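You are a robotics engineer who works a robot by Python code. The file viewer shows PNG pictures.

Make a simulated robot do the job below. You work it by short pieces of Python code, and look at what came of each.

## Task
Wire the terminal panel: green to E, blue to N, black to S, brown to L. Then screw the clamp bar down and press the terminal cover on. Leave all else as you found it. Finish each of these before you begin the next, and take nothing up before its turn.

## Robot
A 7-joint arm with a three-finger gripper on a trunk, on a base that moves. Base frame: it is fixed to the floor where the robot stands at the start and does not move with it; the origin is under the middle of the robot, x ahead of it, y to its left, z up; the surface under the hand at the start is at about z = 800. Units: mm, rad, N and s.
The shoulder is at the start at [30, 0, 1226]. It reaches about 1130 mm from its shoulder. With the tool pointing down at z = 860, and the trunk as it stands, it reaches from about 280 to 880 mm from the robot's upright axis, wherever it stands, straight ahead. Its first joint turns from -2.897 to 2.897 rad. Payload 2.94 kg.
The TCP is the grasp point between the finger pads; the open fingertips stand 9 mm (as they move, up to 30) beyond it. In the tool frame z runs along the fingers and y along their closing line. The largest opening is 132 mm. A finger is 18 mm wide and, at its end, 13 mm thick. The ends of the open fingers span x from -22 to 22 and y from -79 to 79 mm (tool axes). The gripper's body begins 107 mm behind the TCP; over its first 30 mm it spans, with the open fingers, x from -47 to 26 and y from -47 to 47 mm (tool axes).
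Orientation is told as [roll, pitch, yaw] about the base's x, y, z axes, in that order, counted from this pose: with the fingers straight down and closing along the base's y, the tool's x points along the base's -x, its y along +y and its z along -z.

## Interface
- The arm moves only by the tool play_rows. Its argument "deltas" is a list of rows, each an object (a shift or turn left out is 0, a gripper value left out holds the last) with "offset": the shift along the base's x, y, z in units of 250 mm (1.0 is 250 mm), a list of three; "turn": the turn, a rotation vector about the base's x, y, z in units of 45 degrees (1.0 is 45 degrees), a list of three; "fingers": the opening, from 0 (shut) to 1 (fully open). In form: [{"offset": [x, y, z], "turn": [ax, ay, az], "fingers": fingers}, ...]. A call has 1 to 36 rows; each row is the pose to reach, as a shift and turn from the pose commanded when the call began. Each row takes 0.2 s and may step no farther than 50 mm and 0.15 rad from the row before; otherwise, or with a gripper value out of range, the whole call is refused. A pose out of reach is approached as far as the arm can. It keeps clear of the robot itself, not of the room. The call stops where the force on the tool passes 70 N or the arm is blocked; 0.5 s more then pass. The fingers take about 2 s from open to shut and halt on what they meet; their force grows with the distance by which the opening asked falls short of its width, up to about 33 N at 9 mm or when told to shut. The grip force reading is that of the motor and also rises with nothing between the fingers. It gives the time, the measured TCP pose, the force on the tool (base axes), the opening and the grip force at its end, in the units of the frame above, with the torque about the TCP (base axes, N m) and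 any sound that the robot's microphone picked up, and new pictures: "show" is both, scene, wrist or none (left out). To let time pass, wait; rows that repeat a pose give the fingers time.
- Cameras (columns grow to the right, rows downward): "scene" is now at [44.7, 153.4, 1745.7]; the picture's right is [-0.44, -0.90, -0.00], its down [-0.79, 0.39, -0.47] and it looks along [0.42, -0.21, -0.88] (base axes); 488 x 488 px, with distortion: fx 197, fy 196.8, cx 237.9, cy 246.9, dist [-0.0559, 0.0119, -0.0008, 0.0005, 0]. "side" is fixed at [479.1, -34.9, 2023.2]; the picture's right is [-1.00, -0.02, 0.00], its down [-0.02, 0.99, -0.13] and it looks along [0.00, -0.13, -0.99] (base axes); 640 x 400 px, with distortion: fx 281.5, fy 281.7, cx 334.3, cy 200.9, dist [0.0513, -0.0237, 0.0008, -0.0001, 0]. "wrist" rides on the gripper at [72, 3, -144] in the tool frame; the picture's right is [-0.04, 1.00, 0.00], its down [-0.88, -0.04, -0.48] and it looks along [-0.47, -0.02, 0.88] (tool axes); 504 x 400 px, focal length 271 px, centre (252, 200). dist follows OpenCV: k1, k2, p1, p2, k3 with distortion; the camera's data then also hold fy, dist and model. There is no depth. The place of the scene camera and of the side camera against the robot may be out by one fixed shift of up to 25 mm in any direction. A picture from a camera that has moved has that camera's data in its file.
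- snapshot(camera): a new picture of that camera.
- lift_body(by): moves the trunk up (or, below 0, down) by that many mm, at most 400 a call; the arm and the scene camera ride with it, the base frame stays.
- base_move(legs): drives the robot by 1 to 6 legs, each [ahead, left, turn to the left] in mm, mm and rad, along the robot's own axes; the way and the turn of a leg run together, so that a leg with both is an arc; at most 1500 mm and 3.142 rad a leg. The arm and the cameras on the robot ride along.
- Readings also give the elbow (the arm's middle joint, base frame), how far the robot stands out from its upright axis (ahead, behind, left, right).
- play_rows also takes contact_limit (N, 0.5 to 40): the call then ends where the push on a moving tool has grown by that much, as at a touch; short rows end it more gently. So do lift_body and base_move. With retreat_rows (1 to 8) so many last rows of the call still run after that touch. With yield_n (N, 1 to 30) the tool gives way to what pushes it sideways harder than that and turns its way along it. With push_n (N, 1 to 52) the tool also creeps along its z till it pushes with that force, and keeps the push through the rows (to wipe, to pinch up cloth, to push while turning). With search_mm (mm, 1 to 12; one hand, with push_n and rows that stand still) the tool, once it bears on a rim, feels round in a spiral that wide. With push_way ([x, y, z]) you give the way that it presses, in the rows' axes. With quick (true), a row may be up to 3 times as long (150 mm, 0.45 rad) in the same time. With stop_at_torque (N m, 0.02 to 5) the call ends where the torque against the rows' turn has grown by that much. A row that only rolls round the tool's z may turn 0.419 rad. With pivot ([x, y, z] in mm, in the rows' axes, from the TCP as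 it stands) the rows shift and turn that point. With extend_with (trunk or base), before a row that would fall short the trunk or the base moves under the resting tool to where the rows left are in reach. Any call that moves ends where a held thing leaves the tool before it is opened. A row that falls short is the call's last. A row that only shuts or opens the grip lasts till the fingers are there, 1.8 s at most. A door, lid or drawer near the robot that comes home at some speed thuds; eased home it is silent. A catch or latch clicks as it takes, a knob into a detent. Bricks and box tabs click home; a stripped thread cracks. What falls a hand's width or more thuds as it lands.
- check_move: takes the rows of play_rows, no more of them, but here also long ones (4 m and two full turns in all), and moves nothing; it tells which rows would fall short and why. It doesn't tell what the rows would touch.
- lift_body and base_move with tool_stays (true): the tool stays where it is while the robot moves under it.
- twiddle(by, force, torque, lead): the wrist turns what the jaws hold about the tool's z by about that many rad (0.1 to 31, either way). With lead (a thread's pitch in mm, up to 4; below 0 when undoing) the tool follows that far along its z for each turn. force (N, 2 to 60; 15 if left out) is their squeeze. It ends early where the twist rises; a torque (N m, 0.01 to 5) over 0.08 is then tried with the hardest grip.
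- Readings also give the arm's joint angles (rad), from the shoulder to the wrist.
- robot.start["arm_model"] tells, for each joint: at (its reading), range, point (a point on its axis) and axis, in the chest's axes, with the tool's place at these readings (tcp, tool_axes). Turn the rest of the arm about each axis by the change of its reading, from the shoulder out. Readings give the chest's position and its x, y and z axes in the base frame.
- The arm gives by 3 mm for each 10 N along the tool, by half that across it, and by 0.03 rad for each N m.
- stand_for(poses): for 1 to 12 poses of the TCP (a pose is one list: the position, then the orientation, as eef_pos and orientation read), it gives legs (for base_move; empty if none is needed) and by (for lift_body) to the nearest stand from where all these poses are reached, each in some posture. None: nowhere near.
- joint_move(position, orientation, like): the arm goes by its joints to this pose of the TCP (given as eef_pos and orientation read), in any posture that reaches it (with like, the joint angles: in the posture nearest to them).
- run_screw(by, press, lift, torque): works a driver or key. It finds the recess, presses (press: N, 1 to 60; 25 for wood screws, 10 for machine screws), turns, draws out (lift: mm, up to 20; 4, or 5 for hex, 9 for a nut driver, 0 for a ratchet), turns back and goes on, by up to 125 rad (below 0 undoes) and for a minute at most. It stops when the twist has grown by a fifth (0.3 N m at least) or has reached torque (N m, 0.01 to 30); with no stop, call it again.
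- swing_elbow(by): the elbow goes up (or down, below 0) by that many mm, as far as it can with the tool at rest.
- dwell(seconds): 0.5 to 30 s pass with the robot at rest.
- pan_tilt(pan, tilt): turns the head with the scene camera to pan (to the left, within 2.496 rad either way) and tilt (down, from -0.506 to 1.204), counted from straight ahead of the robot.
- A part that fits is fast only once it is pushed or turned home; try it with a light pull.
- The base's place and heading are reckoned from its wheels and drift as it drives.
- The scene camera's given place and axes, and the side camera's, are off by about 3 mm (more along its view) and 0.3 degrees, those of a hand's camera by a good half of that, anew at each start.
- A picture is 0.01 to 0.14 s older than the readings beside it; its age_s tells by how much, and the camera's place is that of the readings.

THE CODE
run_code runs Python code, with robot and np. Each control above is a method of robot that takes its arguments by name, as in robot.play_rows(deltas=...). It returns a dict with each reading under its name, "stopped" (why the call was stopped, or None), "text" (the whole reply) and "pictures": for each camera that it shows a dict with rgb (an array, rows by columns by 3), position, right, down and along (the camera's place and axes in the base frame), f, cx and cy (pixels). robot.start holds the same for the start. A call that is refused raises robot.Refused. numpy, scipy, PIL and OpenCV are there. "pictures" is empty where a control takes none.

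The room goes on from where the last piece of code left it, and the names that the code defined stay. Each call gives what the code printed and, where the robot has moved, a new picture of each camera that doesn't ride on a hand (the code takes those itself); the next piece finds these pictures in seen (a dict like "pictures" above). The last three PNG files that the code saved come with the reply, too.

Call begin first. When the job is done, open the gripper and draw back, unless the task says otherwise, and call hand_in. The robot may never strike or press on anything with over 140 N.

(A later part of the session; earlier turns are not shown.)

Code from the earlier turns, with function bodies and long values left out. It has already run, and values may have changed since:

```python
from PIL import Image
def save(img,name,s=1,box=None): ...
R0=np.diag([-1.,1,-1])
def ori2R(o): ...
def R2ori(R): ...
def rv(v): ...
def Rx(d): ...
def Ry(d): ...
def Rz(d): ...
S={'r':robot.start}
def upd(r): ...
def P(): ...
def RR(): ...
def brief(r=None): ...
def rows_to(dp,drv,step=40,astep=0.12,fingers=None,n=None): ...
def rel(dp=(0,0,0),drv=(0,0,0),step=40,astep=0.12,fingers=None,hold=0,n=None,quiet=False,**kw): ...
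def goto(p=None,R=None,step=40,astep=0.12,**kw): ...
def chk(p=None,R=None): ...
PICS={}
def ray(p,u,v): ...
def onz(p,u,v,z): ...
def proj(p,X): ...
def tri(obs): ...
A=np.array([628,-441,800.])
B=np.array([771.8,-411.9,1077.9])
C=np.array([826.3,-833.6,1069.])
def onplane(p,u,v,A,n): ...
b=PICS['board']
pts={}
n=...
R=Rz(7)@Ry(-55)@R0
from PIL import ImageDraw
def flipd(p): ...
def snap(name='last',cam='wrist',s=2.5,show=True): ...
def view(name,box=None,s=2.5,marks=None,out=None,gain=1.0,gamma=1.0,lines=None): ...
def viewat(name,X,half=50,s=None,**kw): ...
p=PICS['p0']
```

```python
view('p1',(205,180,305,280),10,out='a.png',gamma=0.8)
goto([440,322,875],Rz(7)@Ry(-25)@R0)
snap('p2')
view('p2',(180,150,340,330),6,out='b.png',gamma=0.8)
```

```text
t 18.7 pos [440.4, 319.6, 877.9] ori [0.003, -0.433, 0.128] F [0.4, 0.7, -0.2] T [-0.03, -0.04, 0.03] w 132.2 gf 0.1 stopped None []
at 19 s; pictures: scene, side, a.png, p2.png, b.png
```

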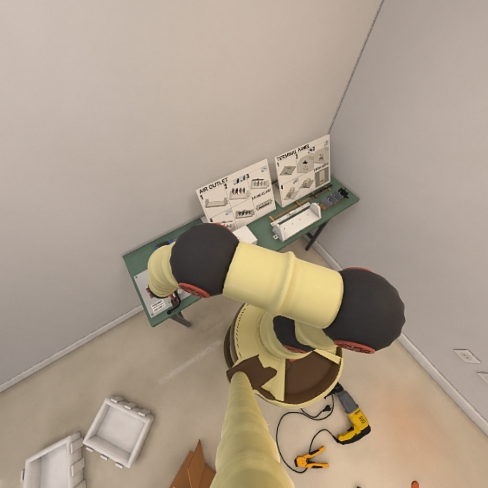

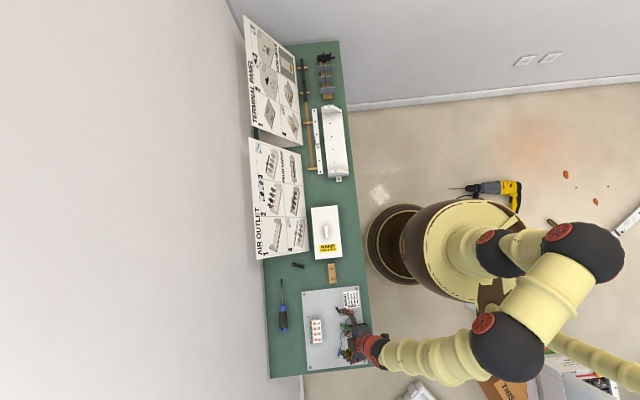

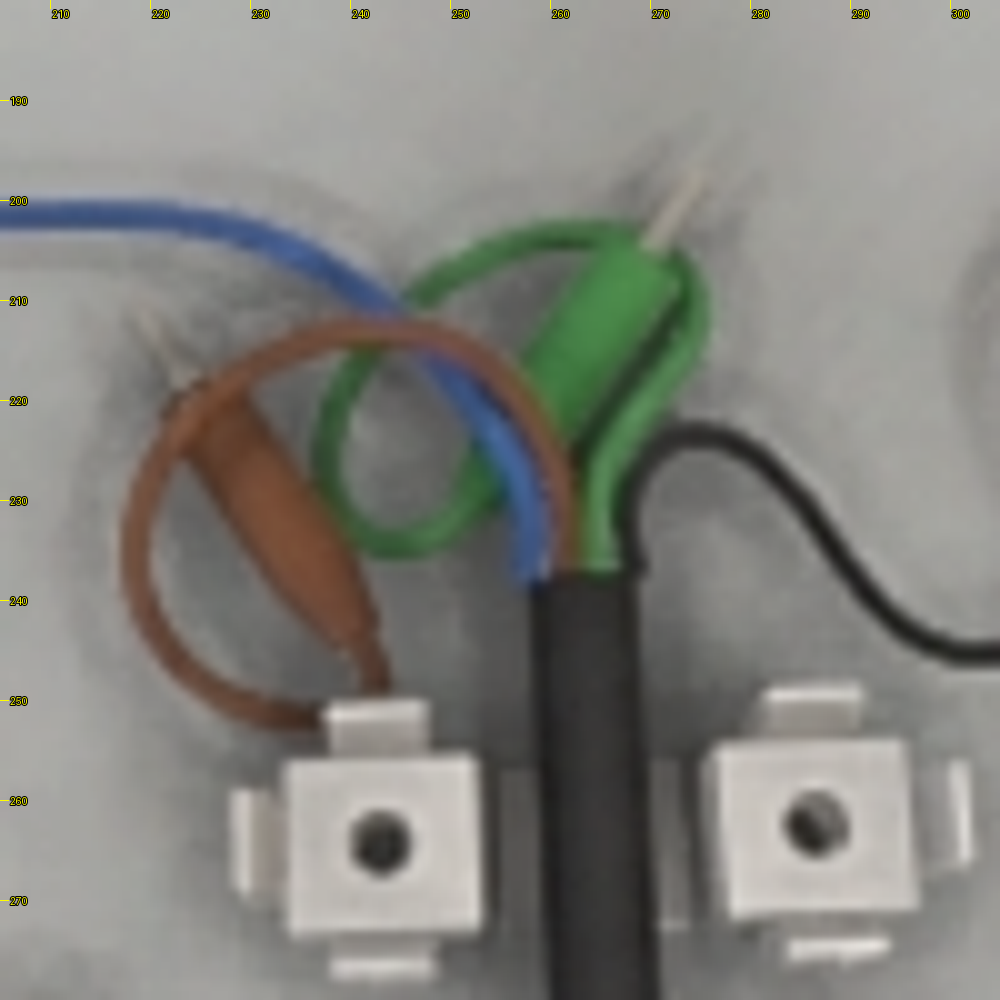

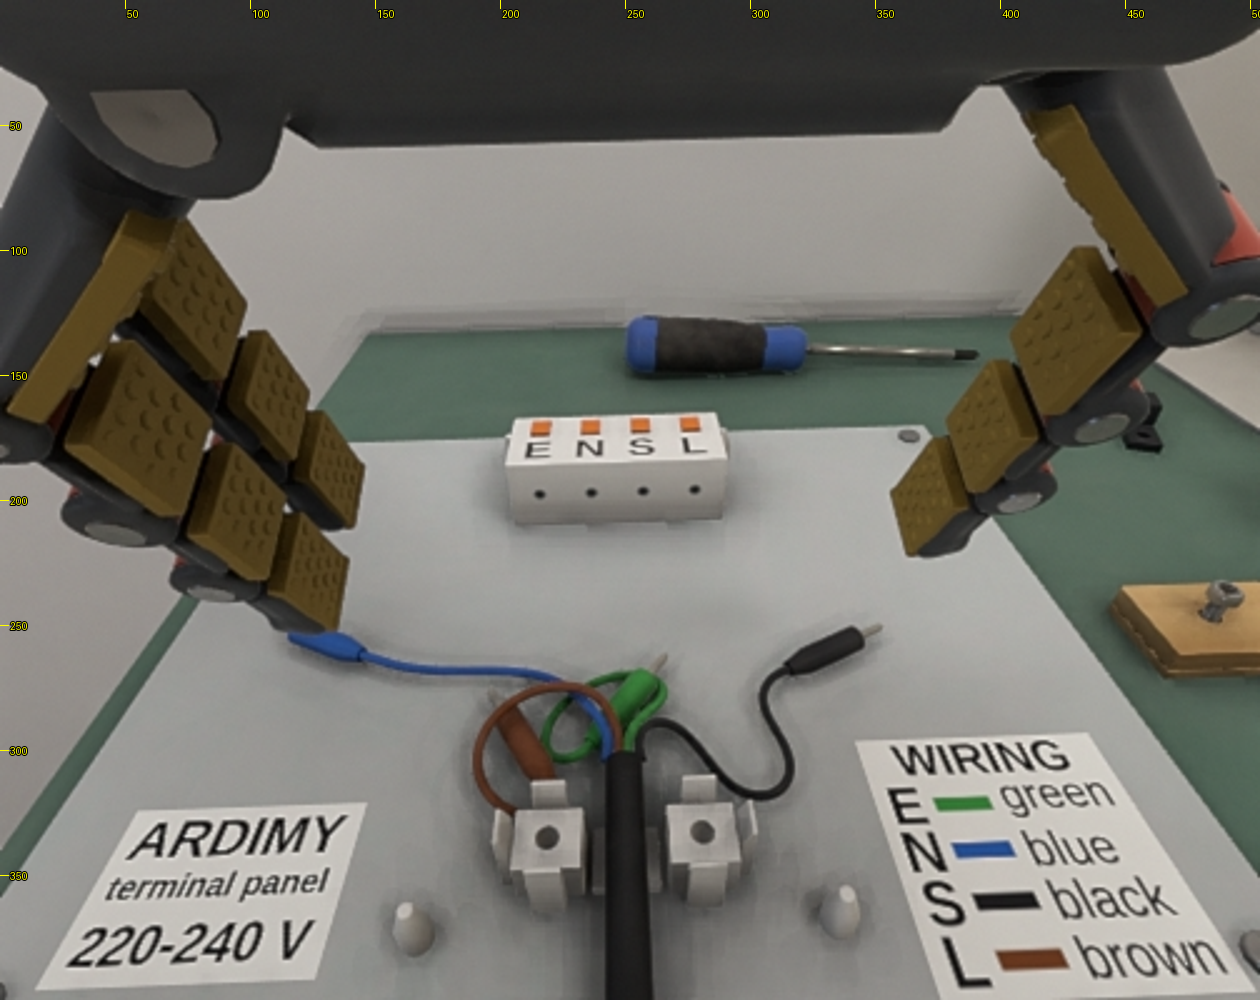

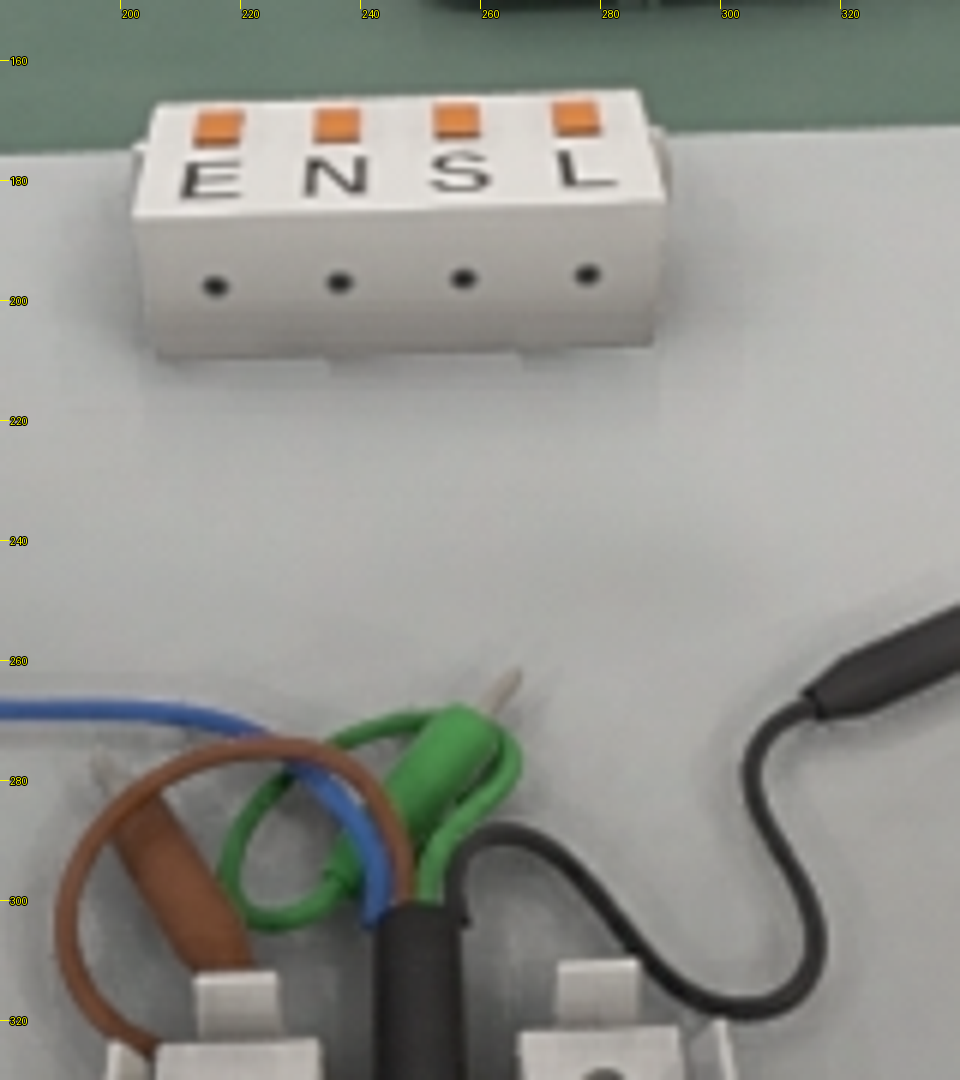

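```python
views=[('q1',[450,315,880],Rz(7+45)@Ry(-10)),('q2',[450,310,880],Rz(7+90)@Ry(-10)),('q3',[460,310,880],Rz(7+135)@Ry(0)),('q4',[450,310,880],Rz(7-45)@Ry(-10)),('q5',[450,310,880],Rz(7-90)@Ry(-10))]
for n_,p_,R_ in views:
    if n_=='q4': goto([450,310,900],Rz(30)@R0)
    goto(p_,R_@R0); robot.dwell(seconds=0.5)
    snap(n_,show=False)
def montage(names,out,s=1.5,cols=2,box=None,**kw):
    ims=[view(n,box=box,s=s,out='/tmp/x.png',**kw) for n in names]
    w,h=ims[0].size;rows=(len(ims)+cols-1)//cols
    M=Image.new('RGB',(w*cols,h*rows))
    for i,im in enumerate(ims): M.paste(im,((i%cols)*w,(i//cols)*h))
    M.save(out)
montage(['q1','q2','q3','q4','q5'],'m.png',s=1.4)
```

```text
t 22.6 pos [452.3, 315.8, 880.4] ori [-0.004, -0.175, 0.905] F [-1.0, 0.2, 0.3] T [0.02, 0.01, 0.02] w 132.2 gf 0.0 stopped None []
t 25.0 pos [449.6, 310.4, 878.6] ori [-0.004, -0.177, 1.694] F [-1.0, -0.1, -0.6] T [-0.01, -0.01, -0.02] w 132.2 gf 0.0 stopped None []
t 27.8 pos [455.4, 309.2, 880.4] ori [-0.018, -0.083, 2.138] F [0.4, 0.3, 0.2] T [0.0, 0.0, 0.0] w 132.2 gf 0.0 stopped None []
t 29.1 pos [451.2, 308.9, 881.3] ori [-0.005, -0.078, 1.855] F [-0.3, 0.2, -0.4] T [0.01, -0.04, 0.0] w 132.2 gf 0.1 stopped None []
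t 30.3 pos [450.0, 307.9, 879.7] ori [-0.023, -0.101, 1.338] F [0.0, 1.1, -0.1] T [0.03, 0.02, 0.02] w 132.2 gf 0.1 stopped None []
t 31.5 pos [450.0, 308.0, 880.6] ori [-0.023, -0.107, 1.228] F [-0.7, -0.3, 0.2] T [0.02, 0.01, 0.02] w 132.2 gf 0.1 stopped None []
at 32 s; pictures: scene, side, x.png, m.png
```

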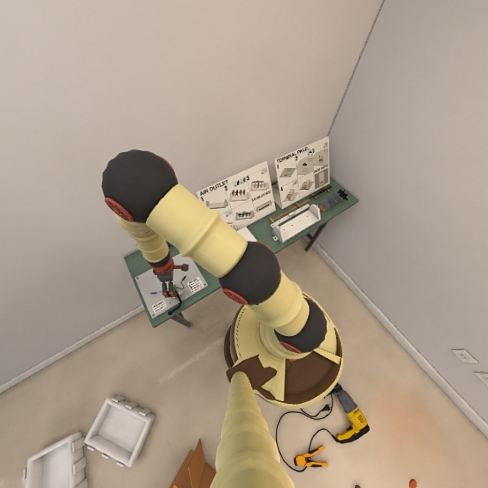

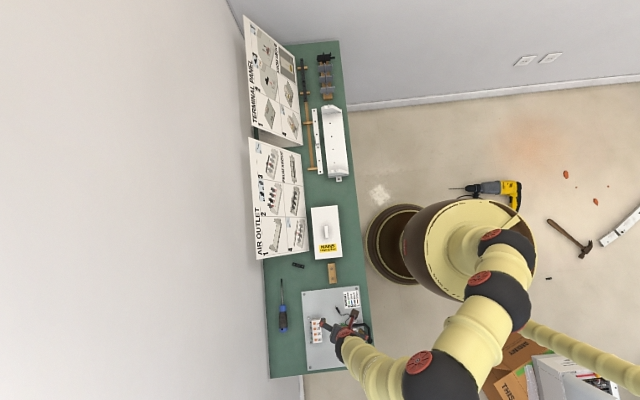

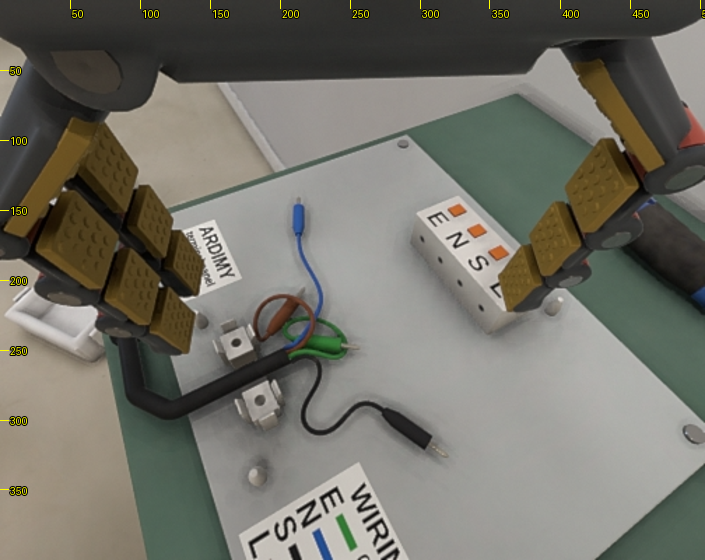

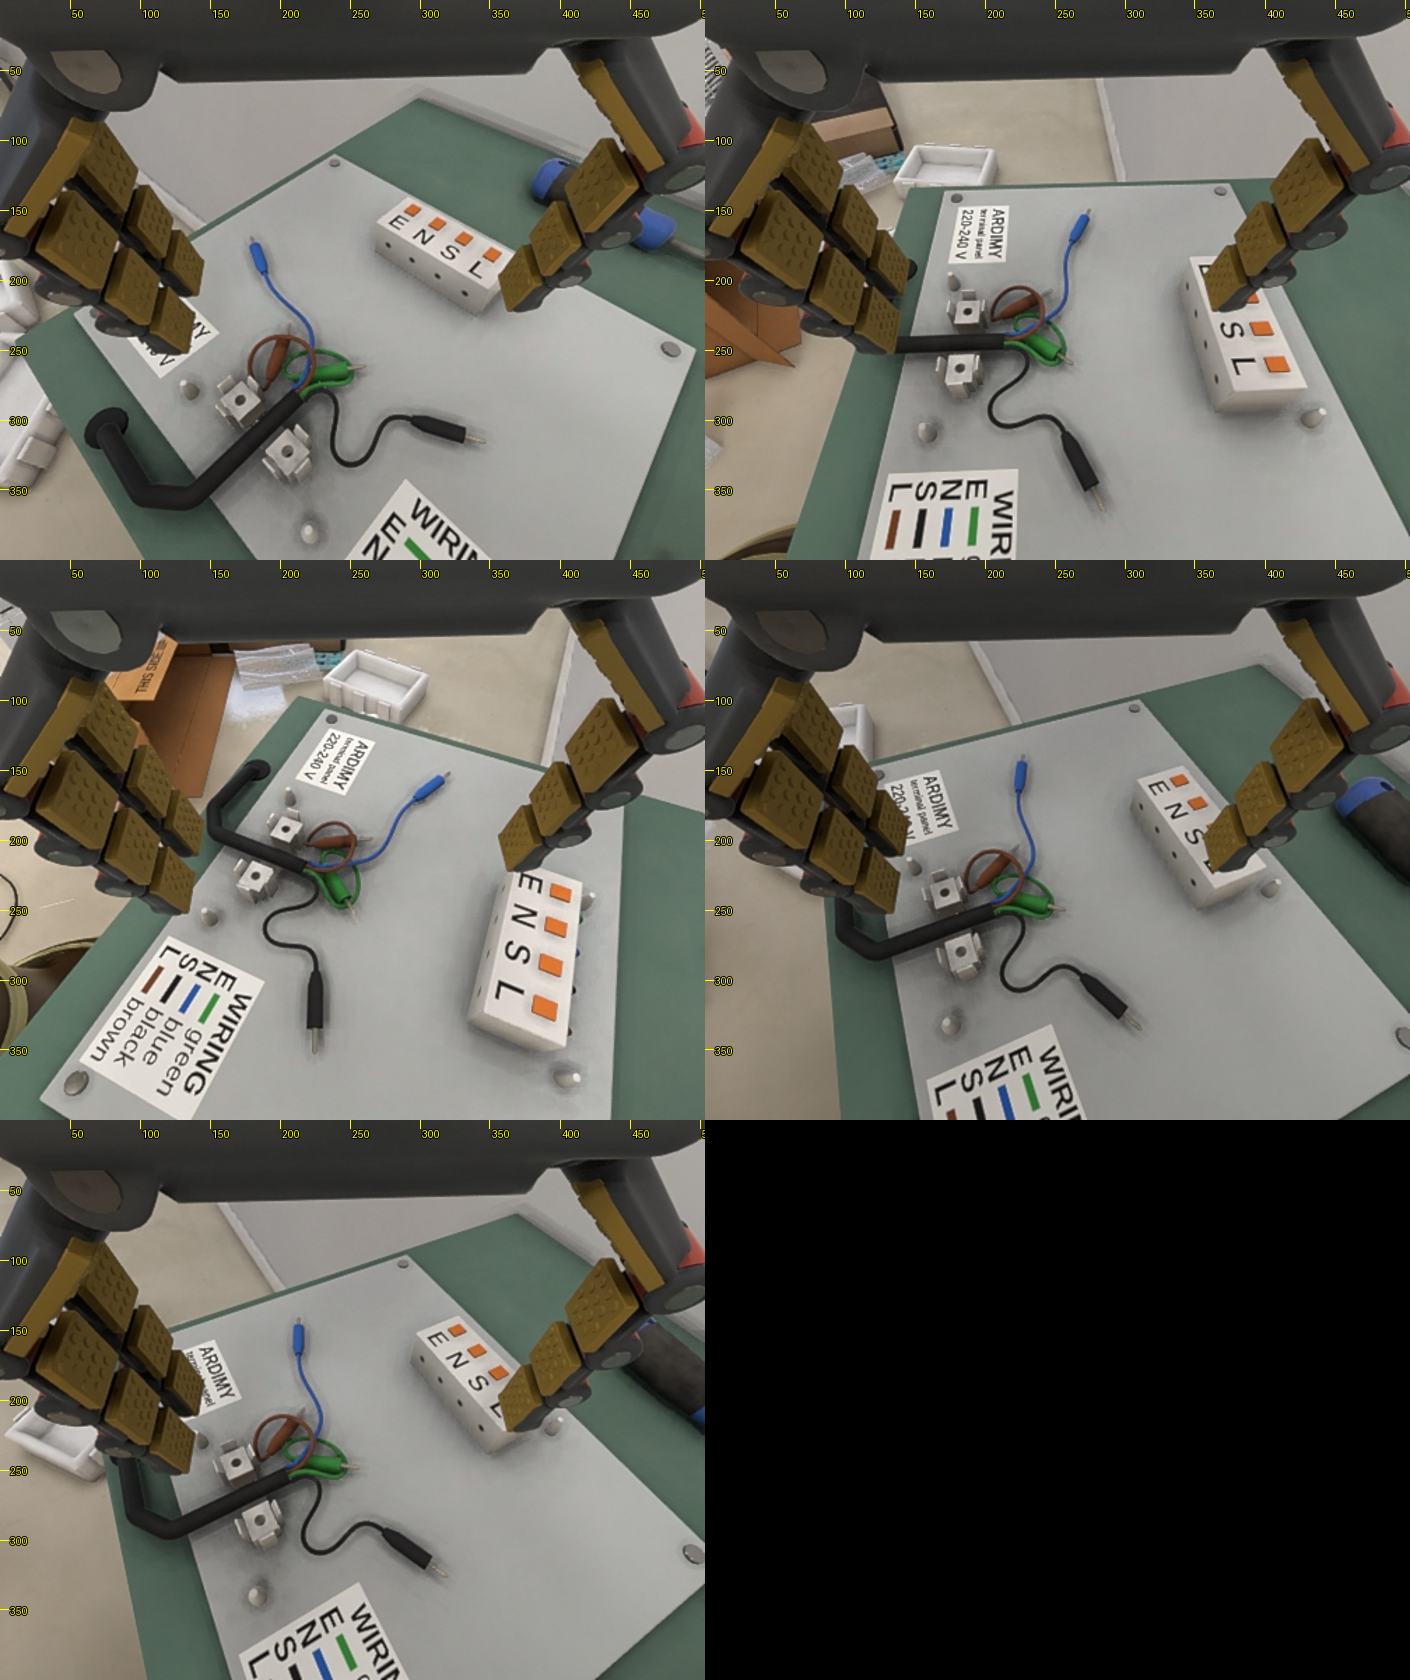

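```python
print(S['r']['text']); print(S['r'].keys())
r=upd(robot.dwell(seconds=0.5));print(r['text'])
chk([450,310,900],Rz(7)@R0)
```

```text
time_s: 31.5
eef_pos: [450.0, 308.0, 880.6]
orientation: [-0.023, -0.107, 1.228]
force: [-0.7, -0.3, 0.2]
torque: [0.02, 0.01, 0.02]
grip_width: 132.2
gripper_force: 0.1
joint angles: [-0.609, 0.73, 0.11, 2.047, -2.855, -0.154, 2.244]
elbow: [310.3, 193.6, 1537.6]
out of reach, approached as far as the arm can: row 2 (row 2: joint 5 at its end (1 is at the shoulder); short by 2.0 mm and 0.122 rad)
joints allow a turn about the tool's z of: [0.698, -5.236]
trunk travel left (down, up): [-318.0, 222.0]
robot x, y, heading: [0.3, 0.1, 0.006]
stands out: [531.0, 270.0, 356.0, 270.0]
chest position: [4.6, 3.6, 1253.4]
chest axes: [[1.0, 0.0, -0.0042], [0.0, 1.0, -0.0036], [0.0042, 0.0036, 1.0]]
head pan, tilt: [-0.454, 1.075]
dict_keys(['stopped', 'text', 'time_s', 'eef_pos', 'orientation', 'force', 'torque', 'grip_width', 'gripper_force', 'joint angles', 'elbow', 'out of reach, approached as far as the arm can', "joints allow a turn about the tool's z of", 'trunk travel left (down, up)', 'robot x, y, heading', 'stands out', 'chest position', 'chest axes', 'head pan, tilt', 'pictures'])
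time_s: 32.6
eef_pos: [450.0, 307.9, 880.4]
orientation: [-0.021, -0.105, 1.229]
force: [-0.7, 0.3, 0.5]
mean force: [-0.17, -0.23, -0.12]
torque: [0.02, 0.01, 0.0]
grip_width: 132.2
gripper_force: 0.1
joint angles: [-0.609, 0.73, 0.11, 2.047, -2.855, -0.155, 2.243]
elbow: [310.3, 193.6, 1537.6]
trunk travel left (down, up): [-318.0, 222.0]
robot x, y, heading: [0.3, 0.1, 0.006]
stands out: [531.0, 270.0, 355.0, 270.0]
chest position: [4.7, 3.6, 1253.4]
chest axes: [[1.0, 0.0, -0.0043], [0.0, 1.0, -0.0036], [0.0043, 0.0036, 1.0]]
head pan, tilt: [-0.454, 1.075]
would fall short: row 1, 2, 3, 4, 5, 6, 7, 8 (row 1: joint 5 at its end (1 is at the shoulder); short by 4.0 mm and 0.07 rad; another posture of the arm reaches the last pose; with extend_with the robot looks for a place from which the rows are in reach)
at 33 s; pictures: scene, side
```

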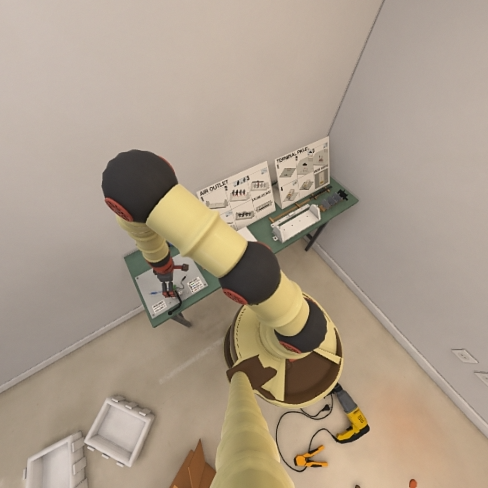

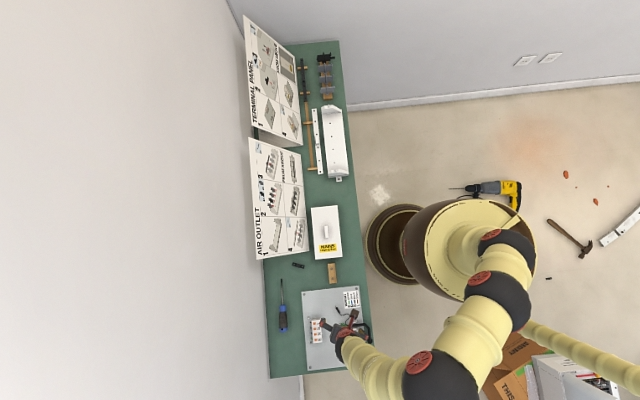

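```python
def brief(r=None):
    r=r or S['r']
    extra=[(k,r[k]) for k in r if k not in ('stopped','text','time_s','eef_pos','orientation','force','torque','grip_width','gripper_force','joint angles','elbow',"joints allow a turn about the tool's z of",'trunk travel left (down, up)','robot x, y, heading','stands out','chest position','chest axes','head pan, tilt','pictures')]
    print('t',r.get('time_s'),'p',r.get('eef_pos'),'o',r.get('orientation'),'F',r.get('force'),'T',r.get('torque'),'w',r.get('grip_width'),'gf',r.get('gripper_force'),('STOP '+str(r['stopped'])) if r.get('stopped') else '',extra if extra else '')
def dwell(s=0.5,quiet=True):
    r=upd(robot.dwell(seconds=s))
    if not quiet: brief(r)
    return r
rel([0,0,120])
print(S['r']['joint angles'])
r=upd(robot.joint_move(position=[470,320,1020],orientation=[0,0,0.122],like=[-0.583,0.473,0.374,1.529,0.1,0.7,0.377]));print(r['text'])
```

```text
t 33.4 p [448.1, 304.8, 897.4] o [-0.023, -0.111, 1.229] F [-0.6, -0.2, 0.1] T [-0.02, -0.04, -0.02] w 132.2 gf 0.0  [('out of reach, approached as far as the arm can', 'row 1 (row 1: joint 5 at its end (1 is at the shoulder); short by 21.0 mm and 0.0 rad)')]
[-0.606, 0.716, 0.059, 2.094, -2.868, -0.171, 2.253]
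time_s: 38.7
eef_pos: [469.8, 320.6, 1021.1]
orientation: [-0.003, 0.0, 0.127]
force: [-0.2, -0.1, 0.0]
torque: [-0.01, -0.03, -0.02]
grip_width: 132.2
gripper_force: 0.0
joint angles: [-0.63, 0.583, -0.15, 2.058, -0.003, 0.648, 0.506]
elbow: [239.0, 151.0, 1595.4]
trunk travel left (down, up): [-318.0, 222.0]
robot x, y, heading: [0.3, 0.1, 0.006]
stands out: [537.0, 270.0, 411.0, 270.0]
chest position: [5.2, 4.0, 1223.0]
chest axes: [[1.0, 0.0, -0.0041], [0.0, 1.0, -0.0035], [0.0041, 0.0035, 1.0]]
head pan, tilt: [-0.454, 1.075]
at 39 s; pictures: scene, side
```

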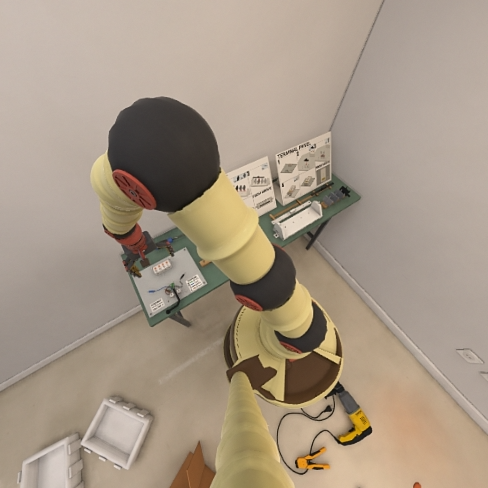

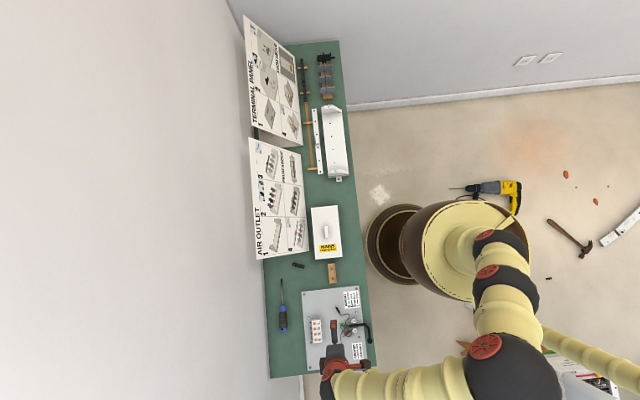

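```python
r=upd(robot.lift_body(by=-200,tool_stays=True));print(r['text'])
```

```text
time_s: 42.1
eef_pos: [470.0, 320.3, 1022.1]
orientation: [-0.003, -0.002, 0.127]
force: [0.3, -0.4, 0.4]
torque: [0.0, 0.03, -0.04]
grip_width: 132.2
gripper_force: 0.1
joint angles: [-0.628, 0.405, -0.295, 1.948, -0.003, 1.08, 0.504]
elbow: [154.7, 89.5, 1448.3]
trunk travel left (down, up): [-88.0, 452.0]
robot x, y, heading: [0.3, 0.1, 0.006]
stands out: [533.0, 270.0, 410.0, 270.0]
chest position: [3.1, 2.7, 1025.3]
chest axes: [[1.0, 0.0, -0.0036], [0.0, 1.0, -0.0032], [0.0036, 0.0032, 1.0]]
head pan, tilt: [-0.454, 1.075]
at 42 s; pictures: scene, side
```

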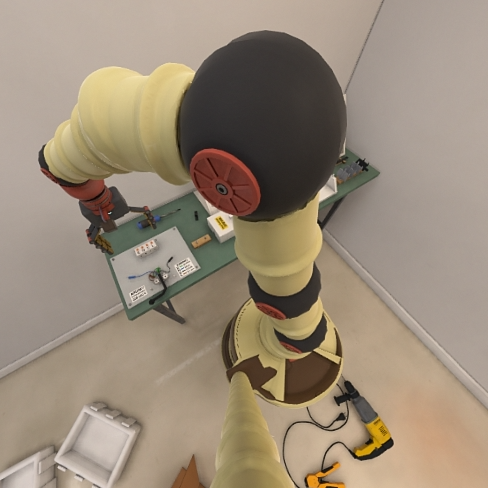

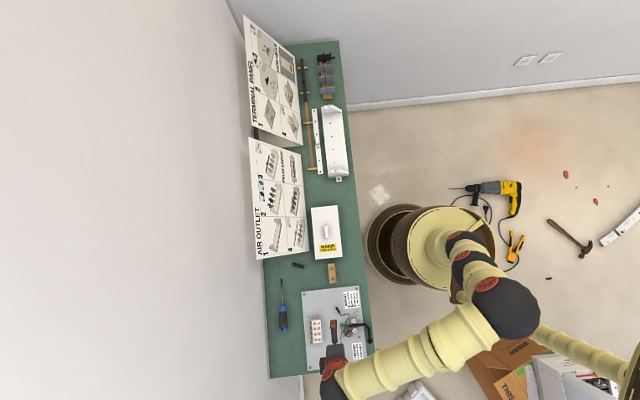

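```python
views=[('r0',[450,320,880],Rz(7)),('r1',[450,320,880],Rz(7-45)@Ry(-10)),('r2',[450,320,880],Rz(7-90)@Ry(-15)),('r3',[450,320,880],Rz(7-125)),('r4',[470,320,880],Rz(7)@Ry(25)),('r5',[450,315,880],Rz(7+60)),('r6',[450,310,880],Rz(7+120))]
for n_,p_,R_ in views:
    r=goto(p_,R_@R0); dwell(0.5); print(S['r']['joint angles'])
    snap(n_,show=False)
def montage(names,out,s=1.5,cols=2,box=None,**kw):
    ims=[view(n,box=box,s=s,out='/tmp/x.bmp',**kw) for n in names]
    w,h=ims[0].size;rows=(len(ims)+cols-1)//cols
    M=Image.new('RGB',(w*cols,h*rows))
    for i,im in enumerate(ims): M.paste(im,((i%cols)*w,(i//cols)*h))
    M.save(out)
montage(['r0','r1','r2','r3'],'m.png',s=1.4)
montage(['r4','r5','r6'],'m2.png',s=1.4)
```

```text
t 43.3 p [448.6, 318.5, 879.1] o [0.0, 0.003, 0.12] F [0.5, -0.4, -0.2] T [-0.01, 0.03, 0.01] w 132.2 gf 0.0  
[-0.649, 0.468, -0.155, 2.084, 0.002, 0.742, 0.527]
t 45.6 p [451.5, 322.3, 880.0] o [0.002, -0.174, -0.669] F [0.1, 0.5, 0.2] T [0.01, 0.0, -0.02] w 132.2 gf 0.0  
[-0.738, 0.447, -0.122, 2.087, -0.264, 0.71, 1.602]
t 47.9 p [452.0, 319.0, 879.3] o [0.004, -0.262, -1.452] F [-0.4, 0.0, -0.1] T [0.04, 0.0, 0.03] w 132.2 gf 0.1  
[-0.756, 0.527, -0.113, 1.951, -0.264, 0.941, 2.377]
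t 50.1 p [449.7, 320.7, 880.4] o [-0.002, 0.005, -2.06] F [0.1, 0.1, -0.2] T [0.01, 0.02, -0.01] w 132.2 gf 0.1  
[-0.648, 0.431, -0.082, 2.042, 0.009, 0.744, 2.7]
t 54.9 p [469.3, 321.9, 878.5] o [-0.007, 0.431, 0.119] F [0.0, 0.0, -0.4] T [0.02, 0.0, 0.04] w 132.2 gf 0.0  
[-0.546, 0.665, -0.065, 1.679, 0.178, 1.264, 0.337]
t 58.0 p [451.1, 315.0, 881.0] o [0.004, 0.003, 1.177] F [0.6, -0.1, 0.5] T [-0.01, 0.02, -0.02] w 132.2 gf 0.1  
[-0.641, 0.38, 0.019, 1.984, 0.003, 0.757, -0.536]
t 60.6 p [450.6, 308.6, 879.0] o [0.009, -0.006, 2.221] F [-0.4, 0.9, 0.0] T [0.01, -0.04, -0.03] w 132.2 gf 0.0  
[-0.63, 0.361, 0.047, 1.981, 0.007, 0.754, -1.592]
at 61 s; pictures: scene, side, m.png, m2.png
```

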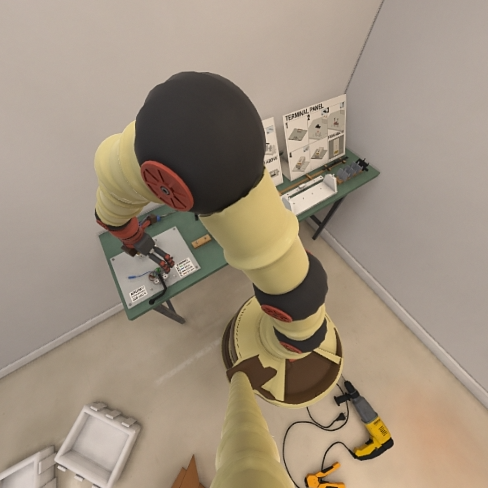

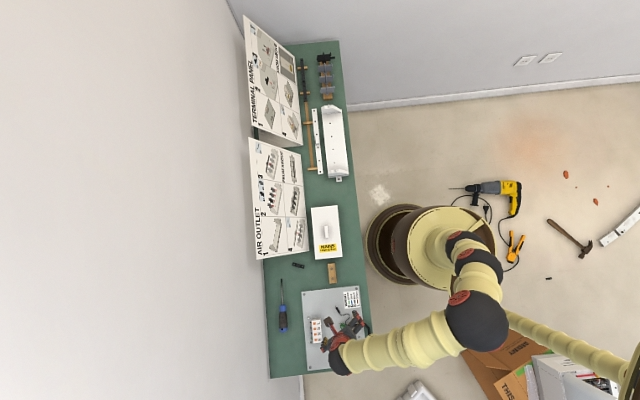

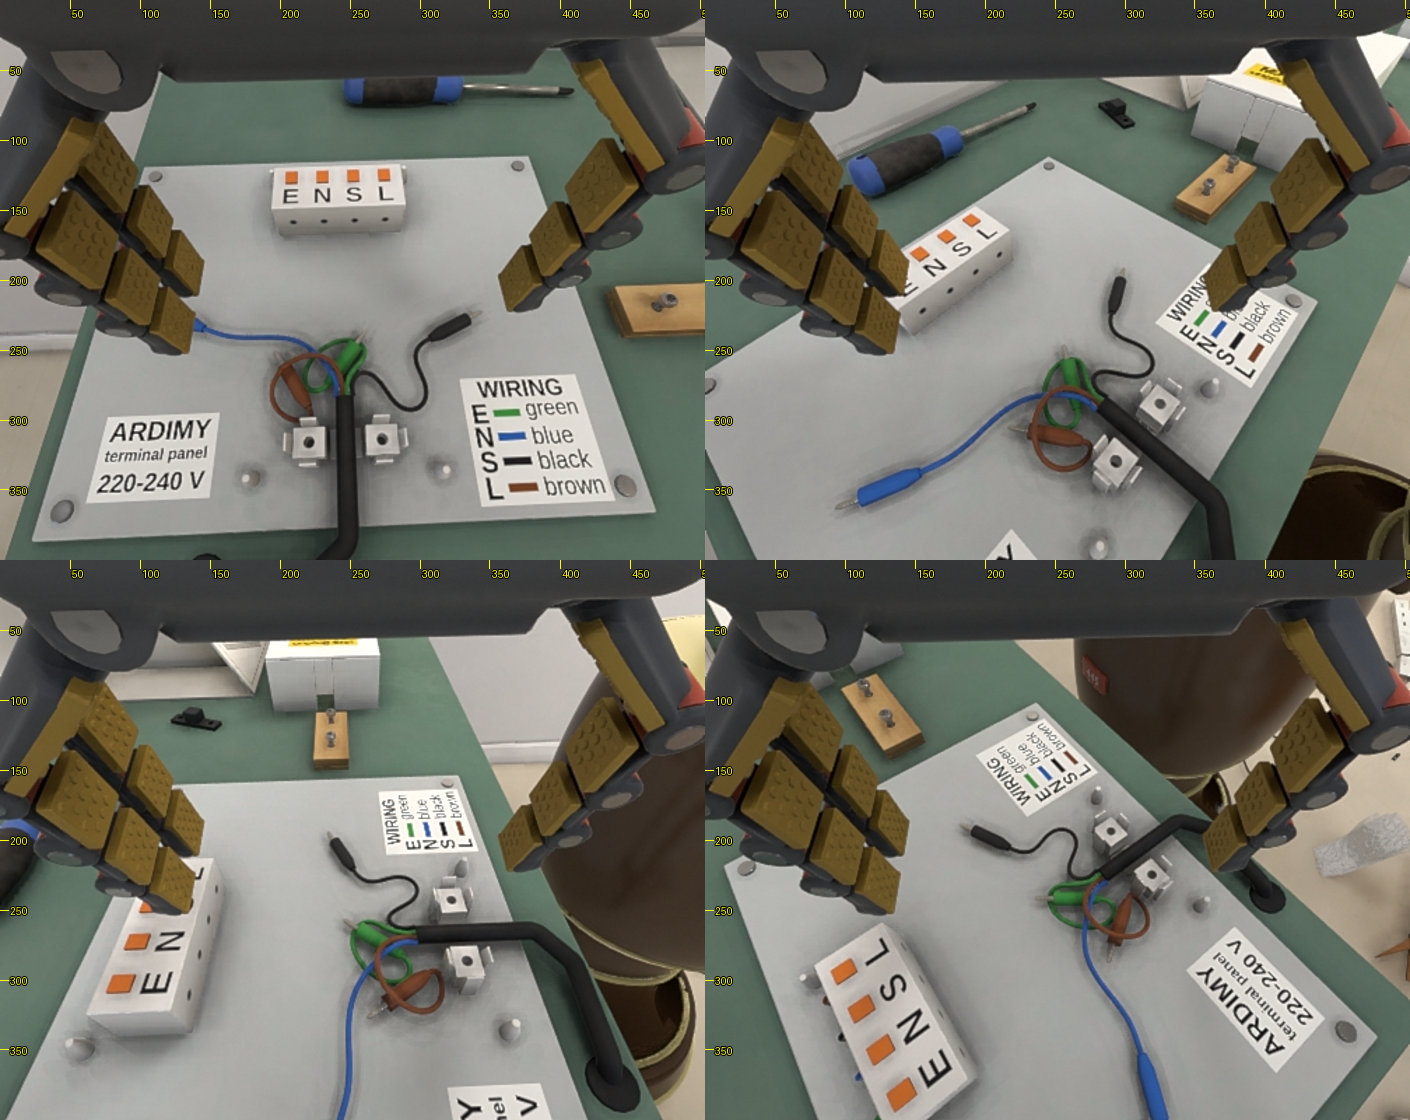

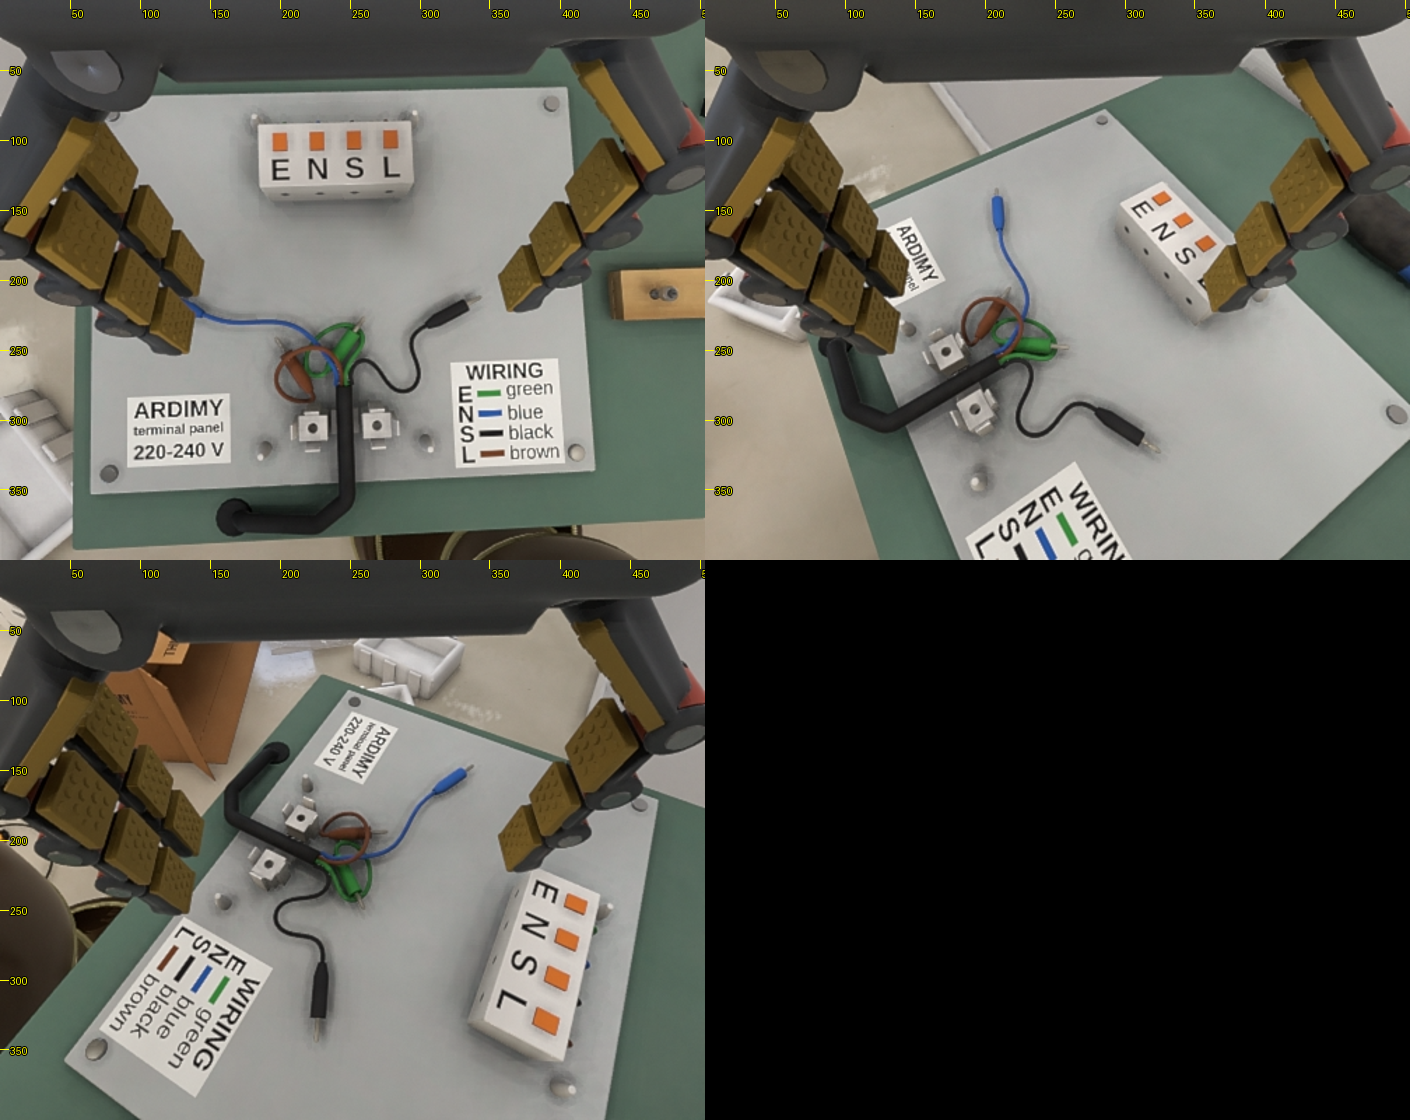

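```python
from scipy import ndimage as ndi
from scipy.optimize import least_squares
man={'hE':((566,312),(540,494)),'hN':((617,310),(591,492)),'hS':((669,309),(643,491)),'hL':((720,307),(695,489)),
'postL':((608,661),(547,838)),'postR':((716,656),(702,832)),
'lg':((903,618),(963,803)),'lb':((908,652),(984,850)),'lk':((914,686),(1006,901)),'lr':((920,722),(1032,960)),
'bE':((562,233),(541,428)),'bN':((615,232),(590,427)),'bS':((667,230),(640,425)),'bL':((720,229),(689,424))}
X0={}
for k,(a,b) in man.items():
    X,res=tri([('p1',a[0]/2.5,a[1]/2.5),('p2',b[0]/2.5,b[1]/2.5)]);X0[k]=X;print(k,X,res)
def blob(p,uv,rad,mode='dark',search=5):
    img=p['rgb'].astype(float);H,W=img.shape[:2]
    u,v=uv;R_=int(rad+search+2)
    u0,v0=int(u)-R_,int(v)-R_
    if u0<0 or v0<0 or u0+2*R_+1>W or v0+2*R_+1>H: return None
    sub=img[v0:v0+2*R_+1,u0:u0+2*R_+1]
    if mode=='dark': a=-sub.mean(2)
    elif mode=='orange': a=sub[...,0]-sub[...,2]
    elif mode=='min': a=-sub.min(2)
    yy,xx=np.mgrid[:a.shape[0],:a.shape[1]]+0.5
    d=np.hypot(xx-(u-u0),yy-(v-v0))
    sm=ndi.gaussian_filter(a,0.8)
    k=np.unravel_index(np.argmax(np.where(d<search,sm,-1e9)),a.shape)
    d2=np.hypot(xx-xx[k],yy-yy[k])
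    bg=np.percentile(a[d2<rad+2],25);pk=a[k]
    if pk-bg<25: return None
    lab,_=ndi.label(a>bg+0.5*(pk-bg));m=lab==lab[k]
    if lab[k]==0 or m[0].any() or m[-1].any() or m[:,0].any() or m[:,-1].any(): return None
    m2=ndi.binary_dilation(m)
    w=np.clip((a-bg)/(pk-bg),0.2,0.8)-0.2;w*=m2
    return (w*xx).sum()/w.sum()+u0,(w*yy).sum()/w.sum()+v0,m.sum()
names=['p1','p2','q1','q2','q3','q4','q5','r0','r1','r2','r3','r4','r5','r6']
def collect(X0,names,search):
    OB=[]
    for n_ in names:
        p=PICS[n_]
        for k,X in X0.items():
            uv=proj(p,X);dist=(X-p['position'])@p['along']
            sz={'h':2.5,'p':3,'l':9,'b':6}[k[0]]*271/dist
            if k[0]=='h':
                dd=p['position']-X
                if -dd@np.array([.993,.12,0])/np.linalg.norm(dd)<0.4: continue
            b=blob(p,uv,sz,{'h':'dark','p':'dark','l':'min','b':'orange'}[k[0]],search)
            if b: OB.append((n_,k,b[0],b[1],b[2]))
    return OB
OB=collect(X0,names,5);print(len(OB))
def corr(p,c):
    q=dict(p);A=np.stack([p['right'],p['down'],p['along']],1)
    q['position']=p['position']+A@c[:3];B=A@rv(c[3:6]/100);q['right'],q['down'],q['along']=B.T
    q['f']=p['f']*(1+(c[6] if len(c)>6 else 0)/100);return q
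def bundle(OB,X0,fitf=False):
    ks=list(X0)
    def f(x):
        c=x[:7].copy();
        if not fitf:c[6]=0
        cams={n_:corr(PICS[n_],c) for n_ in set(o[0] for o in OB)}
        Xs=x[7:].reshape(-1,3)
        return np.concatenate([proj(cams[o[0]],Xs[ks.index(o[1])])-o[2:4] for o in OB]+[x[:7]*0.05])
    s=least_squares(f,np.r_[np.zeros(7),np.concatenate([X0[k] for k in ks])],loss='soft_l1',f_scale=0.3)
    res=f(s.x)[:-7].reshape(-1,2)
    return s.x[:7],{k:s.x[7:].reshape(-1,3)[i] for i,k in enumerate(ks)},res
c,X1,res=bundle(OB,X0);print(c.round(2),np.median(np.abs(res)))
OB=[o for o,r_ in zip(OB,res) if np.linalg.norm(r_)<1.5]
for ff in (True,False):
    c,X1,res=bundle(OB,X1,ff);print(c.round(2),np.sqrt((res**2).mean()),len(OB))
for k in X1: print(k,X1[k].round(2))
for n_ in names: 
    m=[o[0]==n_ for o in OB];print(n_,sum(m),res[m].mean(0).round(2),res[m].std(0).round(2))
```

```text
hE [525.6 362.7 820.6] [[-0.4, 0.1], [0.4, -0.0]]
hN [528.1 342.8 820.7] [[-0.4, 0.1], [0.4, -0.0]]
hS [530.3 322.5 820.6] [[-0.5, 0.1], [0.5, -0.1]]
hL [532.9 302.3 820.6] [[-0.3, 0.0], [0.3, -0.0]]
postL [393.6 334.9 817.6] [[-0.7, 0.2], [1.0, -0.3]]
postR [398.2 298.6 816.9] [[-0.5, 0.1], [0.7, -0.1]]
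lg [418.5 229.3 803.3] [[-0.2, -0.0], [0.3, -0.0]]
lb [406.5 227.8 802.9] [[-0.0, 0.0], [0.0, 0.0]]
lk [394.9 226.2 802.3] [[-0.1, -0.0], [0.2, 0.0]]
lr [382.9 224.5 801.7] [[-0.1, -0.0], [0.2, 0.0]]
bE [550.4 365.7 835.8] [[-0.5, 0.1], [0.4, -0.0]]
bN [552.5 345.6 835.8] [[-0.6, 0.1], [0.6, -0.1]]
bS [555.1 325.5 835.9] [[-0.4, 0.1], [0.3, -0.0]]
bL [557.2 305.4 835.8] [[-0.6, 0.1], [0.5, -0.1]]
147
[ 0.74  1.    6.64  0.34 -0.1  -0.68  0.  ] 0.3585052994112061
[ 0.92  1.19  6.81  0.43 -0.14 -0.56  0.05] 0.5018544250668495 129
[ 0.93  1.16  6.89  0.41 -0.14 -0.57 -0.  ] 0.5018324555480916 129
hE [521.9  360.68 822.89]
hN [524.34 341.4  822.88]
hS [526.64 322.07 823.  ]
hL [529.06 302.74 822.95]
postL [395.19 333.25 821.36]
postR [399.33 298.65 821.23]
lg [419.02 232.99 807.97]
lb [407.68 231.61 807.96]
lk [396.29 230.22 808.11]
lr [385.15 229.   808.57]
bE [545.2  363.83 837.82]
bN [547.13 344.14 838.54]
bS [549.53 324.89 838.46]
bL [551.77 305.74 838.79]
p1 14 [ 0.04 -0.08] [0.13 0.15]
p2 13 [ 0.03 -0.35] [0.1  0.29]
code13:68: RuntimeWarning: Mean of empty slice.
  m=[o[0]==n_ for o in OB];print(n_,sum(m),res[m].mean(0).round(2),res[m].std(0).round(2))
numpy/_core/_methods.py:136: RuntimeWarning: invalid value encountered in divide
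  ret = um.true_divide(
numpy/_core/_methods.py:222: RuntimeWarning: Degrees of freedom <= 0 for slice
  ret = _var(a, axis=axis, dtype=dtype, out=out, ddof=ddof,
numpy/_core/_methods.py:180: RuntimeWarning: invalid value encountered in divide
  arrmean = um.true_divide(arrmean, div, out=arrmean,
numpy/_core/_methods.py:211: RuntimeWarning: invalid value encountered in divide
  ret = um.true_divide(
q1 0 [nan nan] [nan nan]
q2 4 [-1.46 -0.05] [0.13 0.09]
q3 10 [0.47 0.43] [0.13 0.23]
q4 8 [-0.53  0.55] [0.39 0.11]
q5 8 [-0.37 -0.81] [0.2 0.2]
r0 14 [0.16 0.91] [0.15 0.21]
r1 13 [0.06 0.23] [0.22 0.27]
r2 6 [-0.56 -0.96] [0.28 0.33]
r3 9 [0.13 0.53] [0.1  0.17]
r4 10 [-0.04 -0.34] [0.16 0.15]
r5 10 [ 0.36 -0.3 ] [0.19 0.29]
r6 10 [-0.5  -0.15] [0.13 0.17]
at 61 s; pictures: none, as the robot has not moved
```

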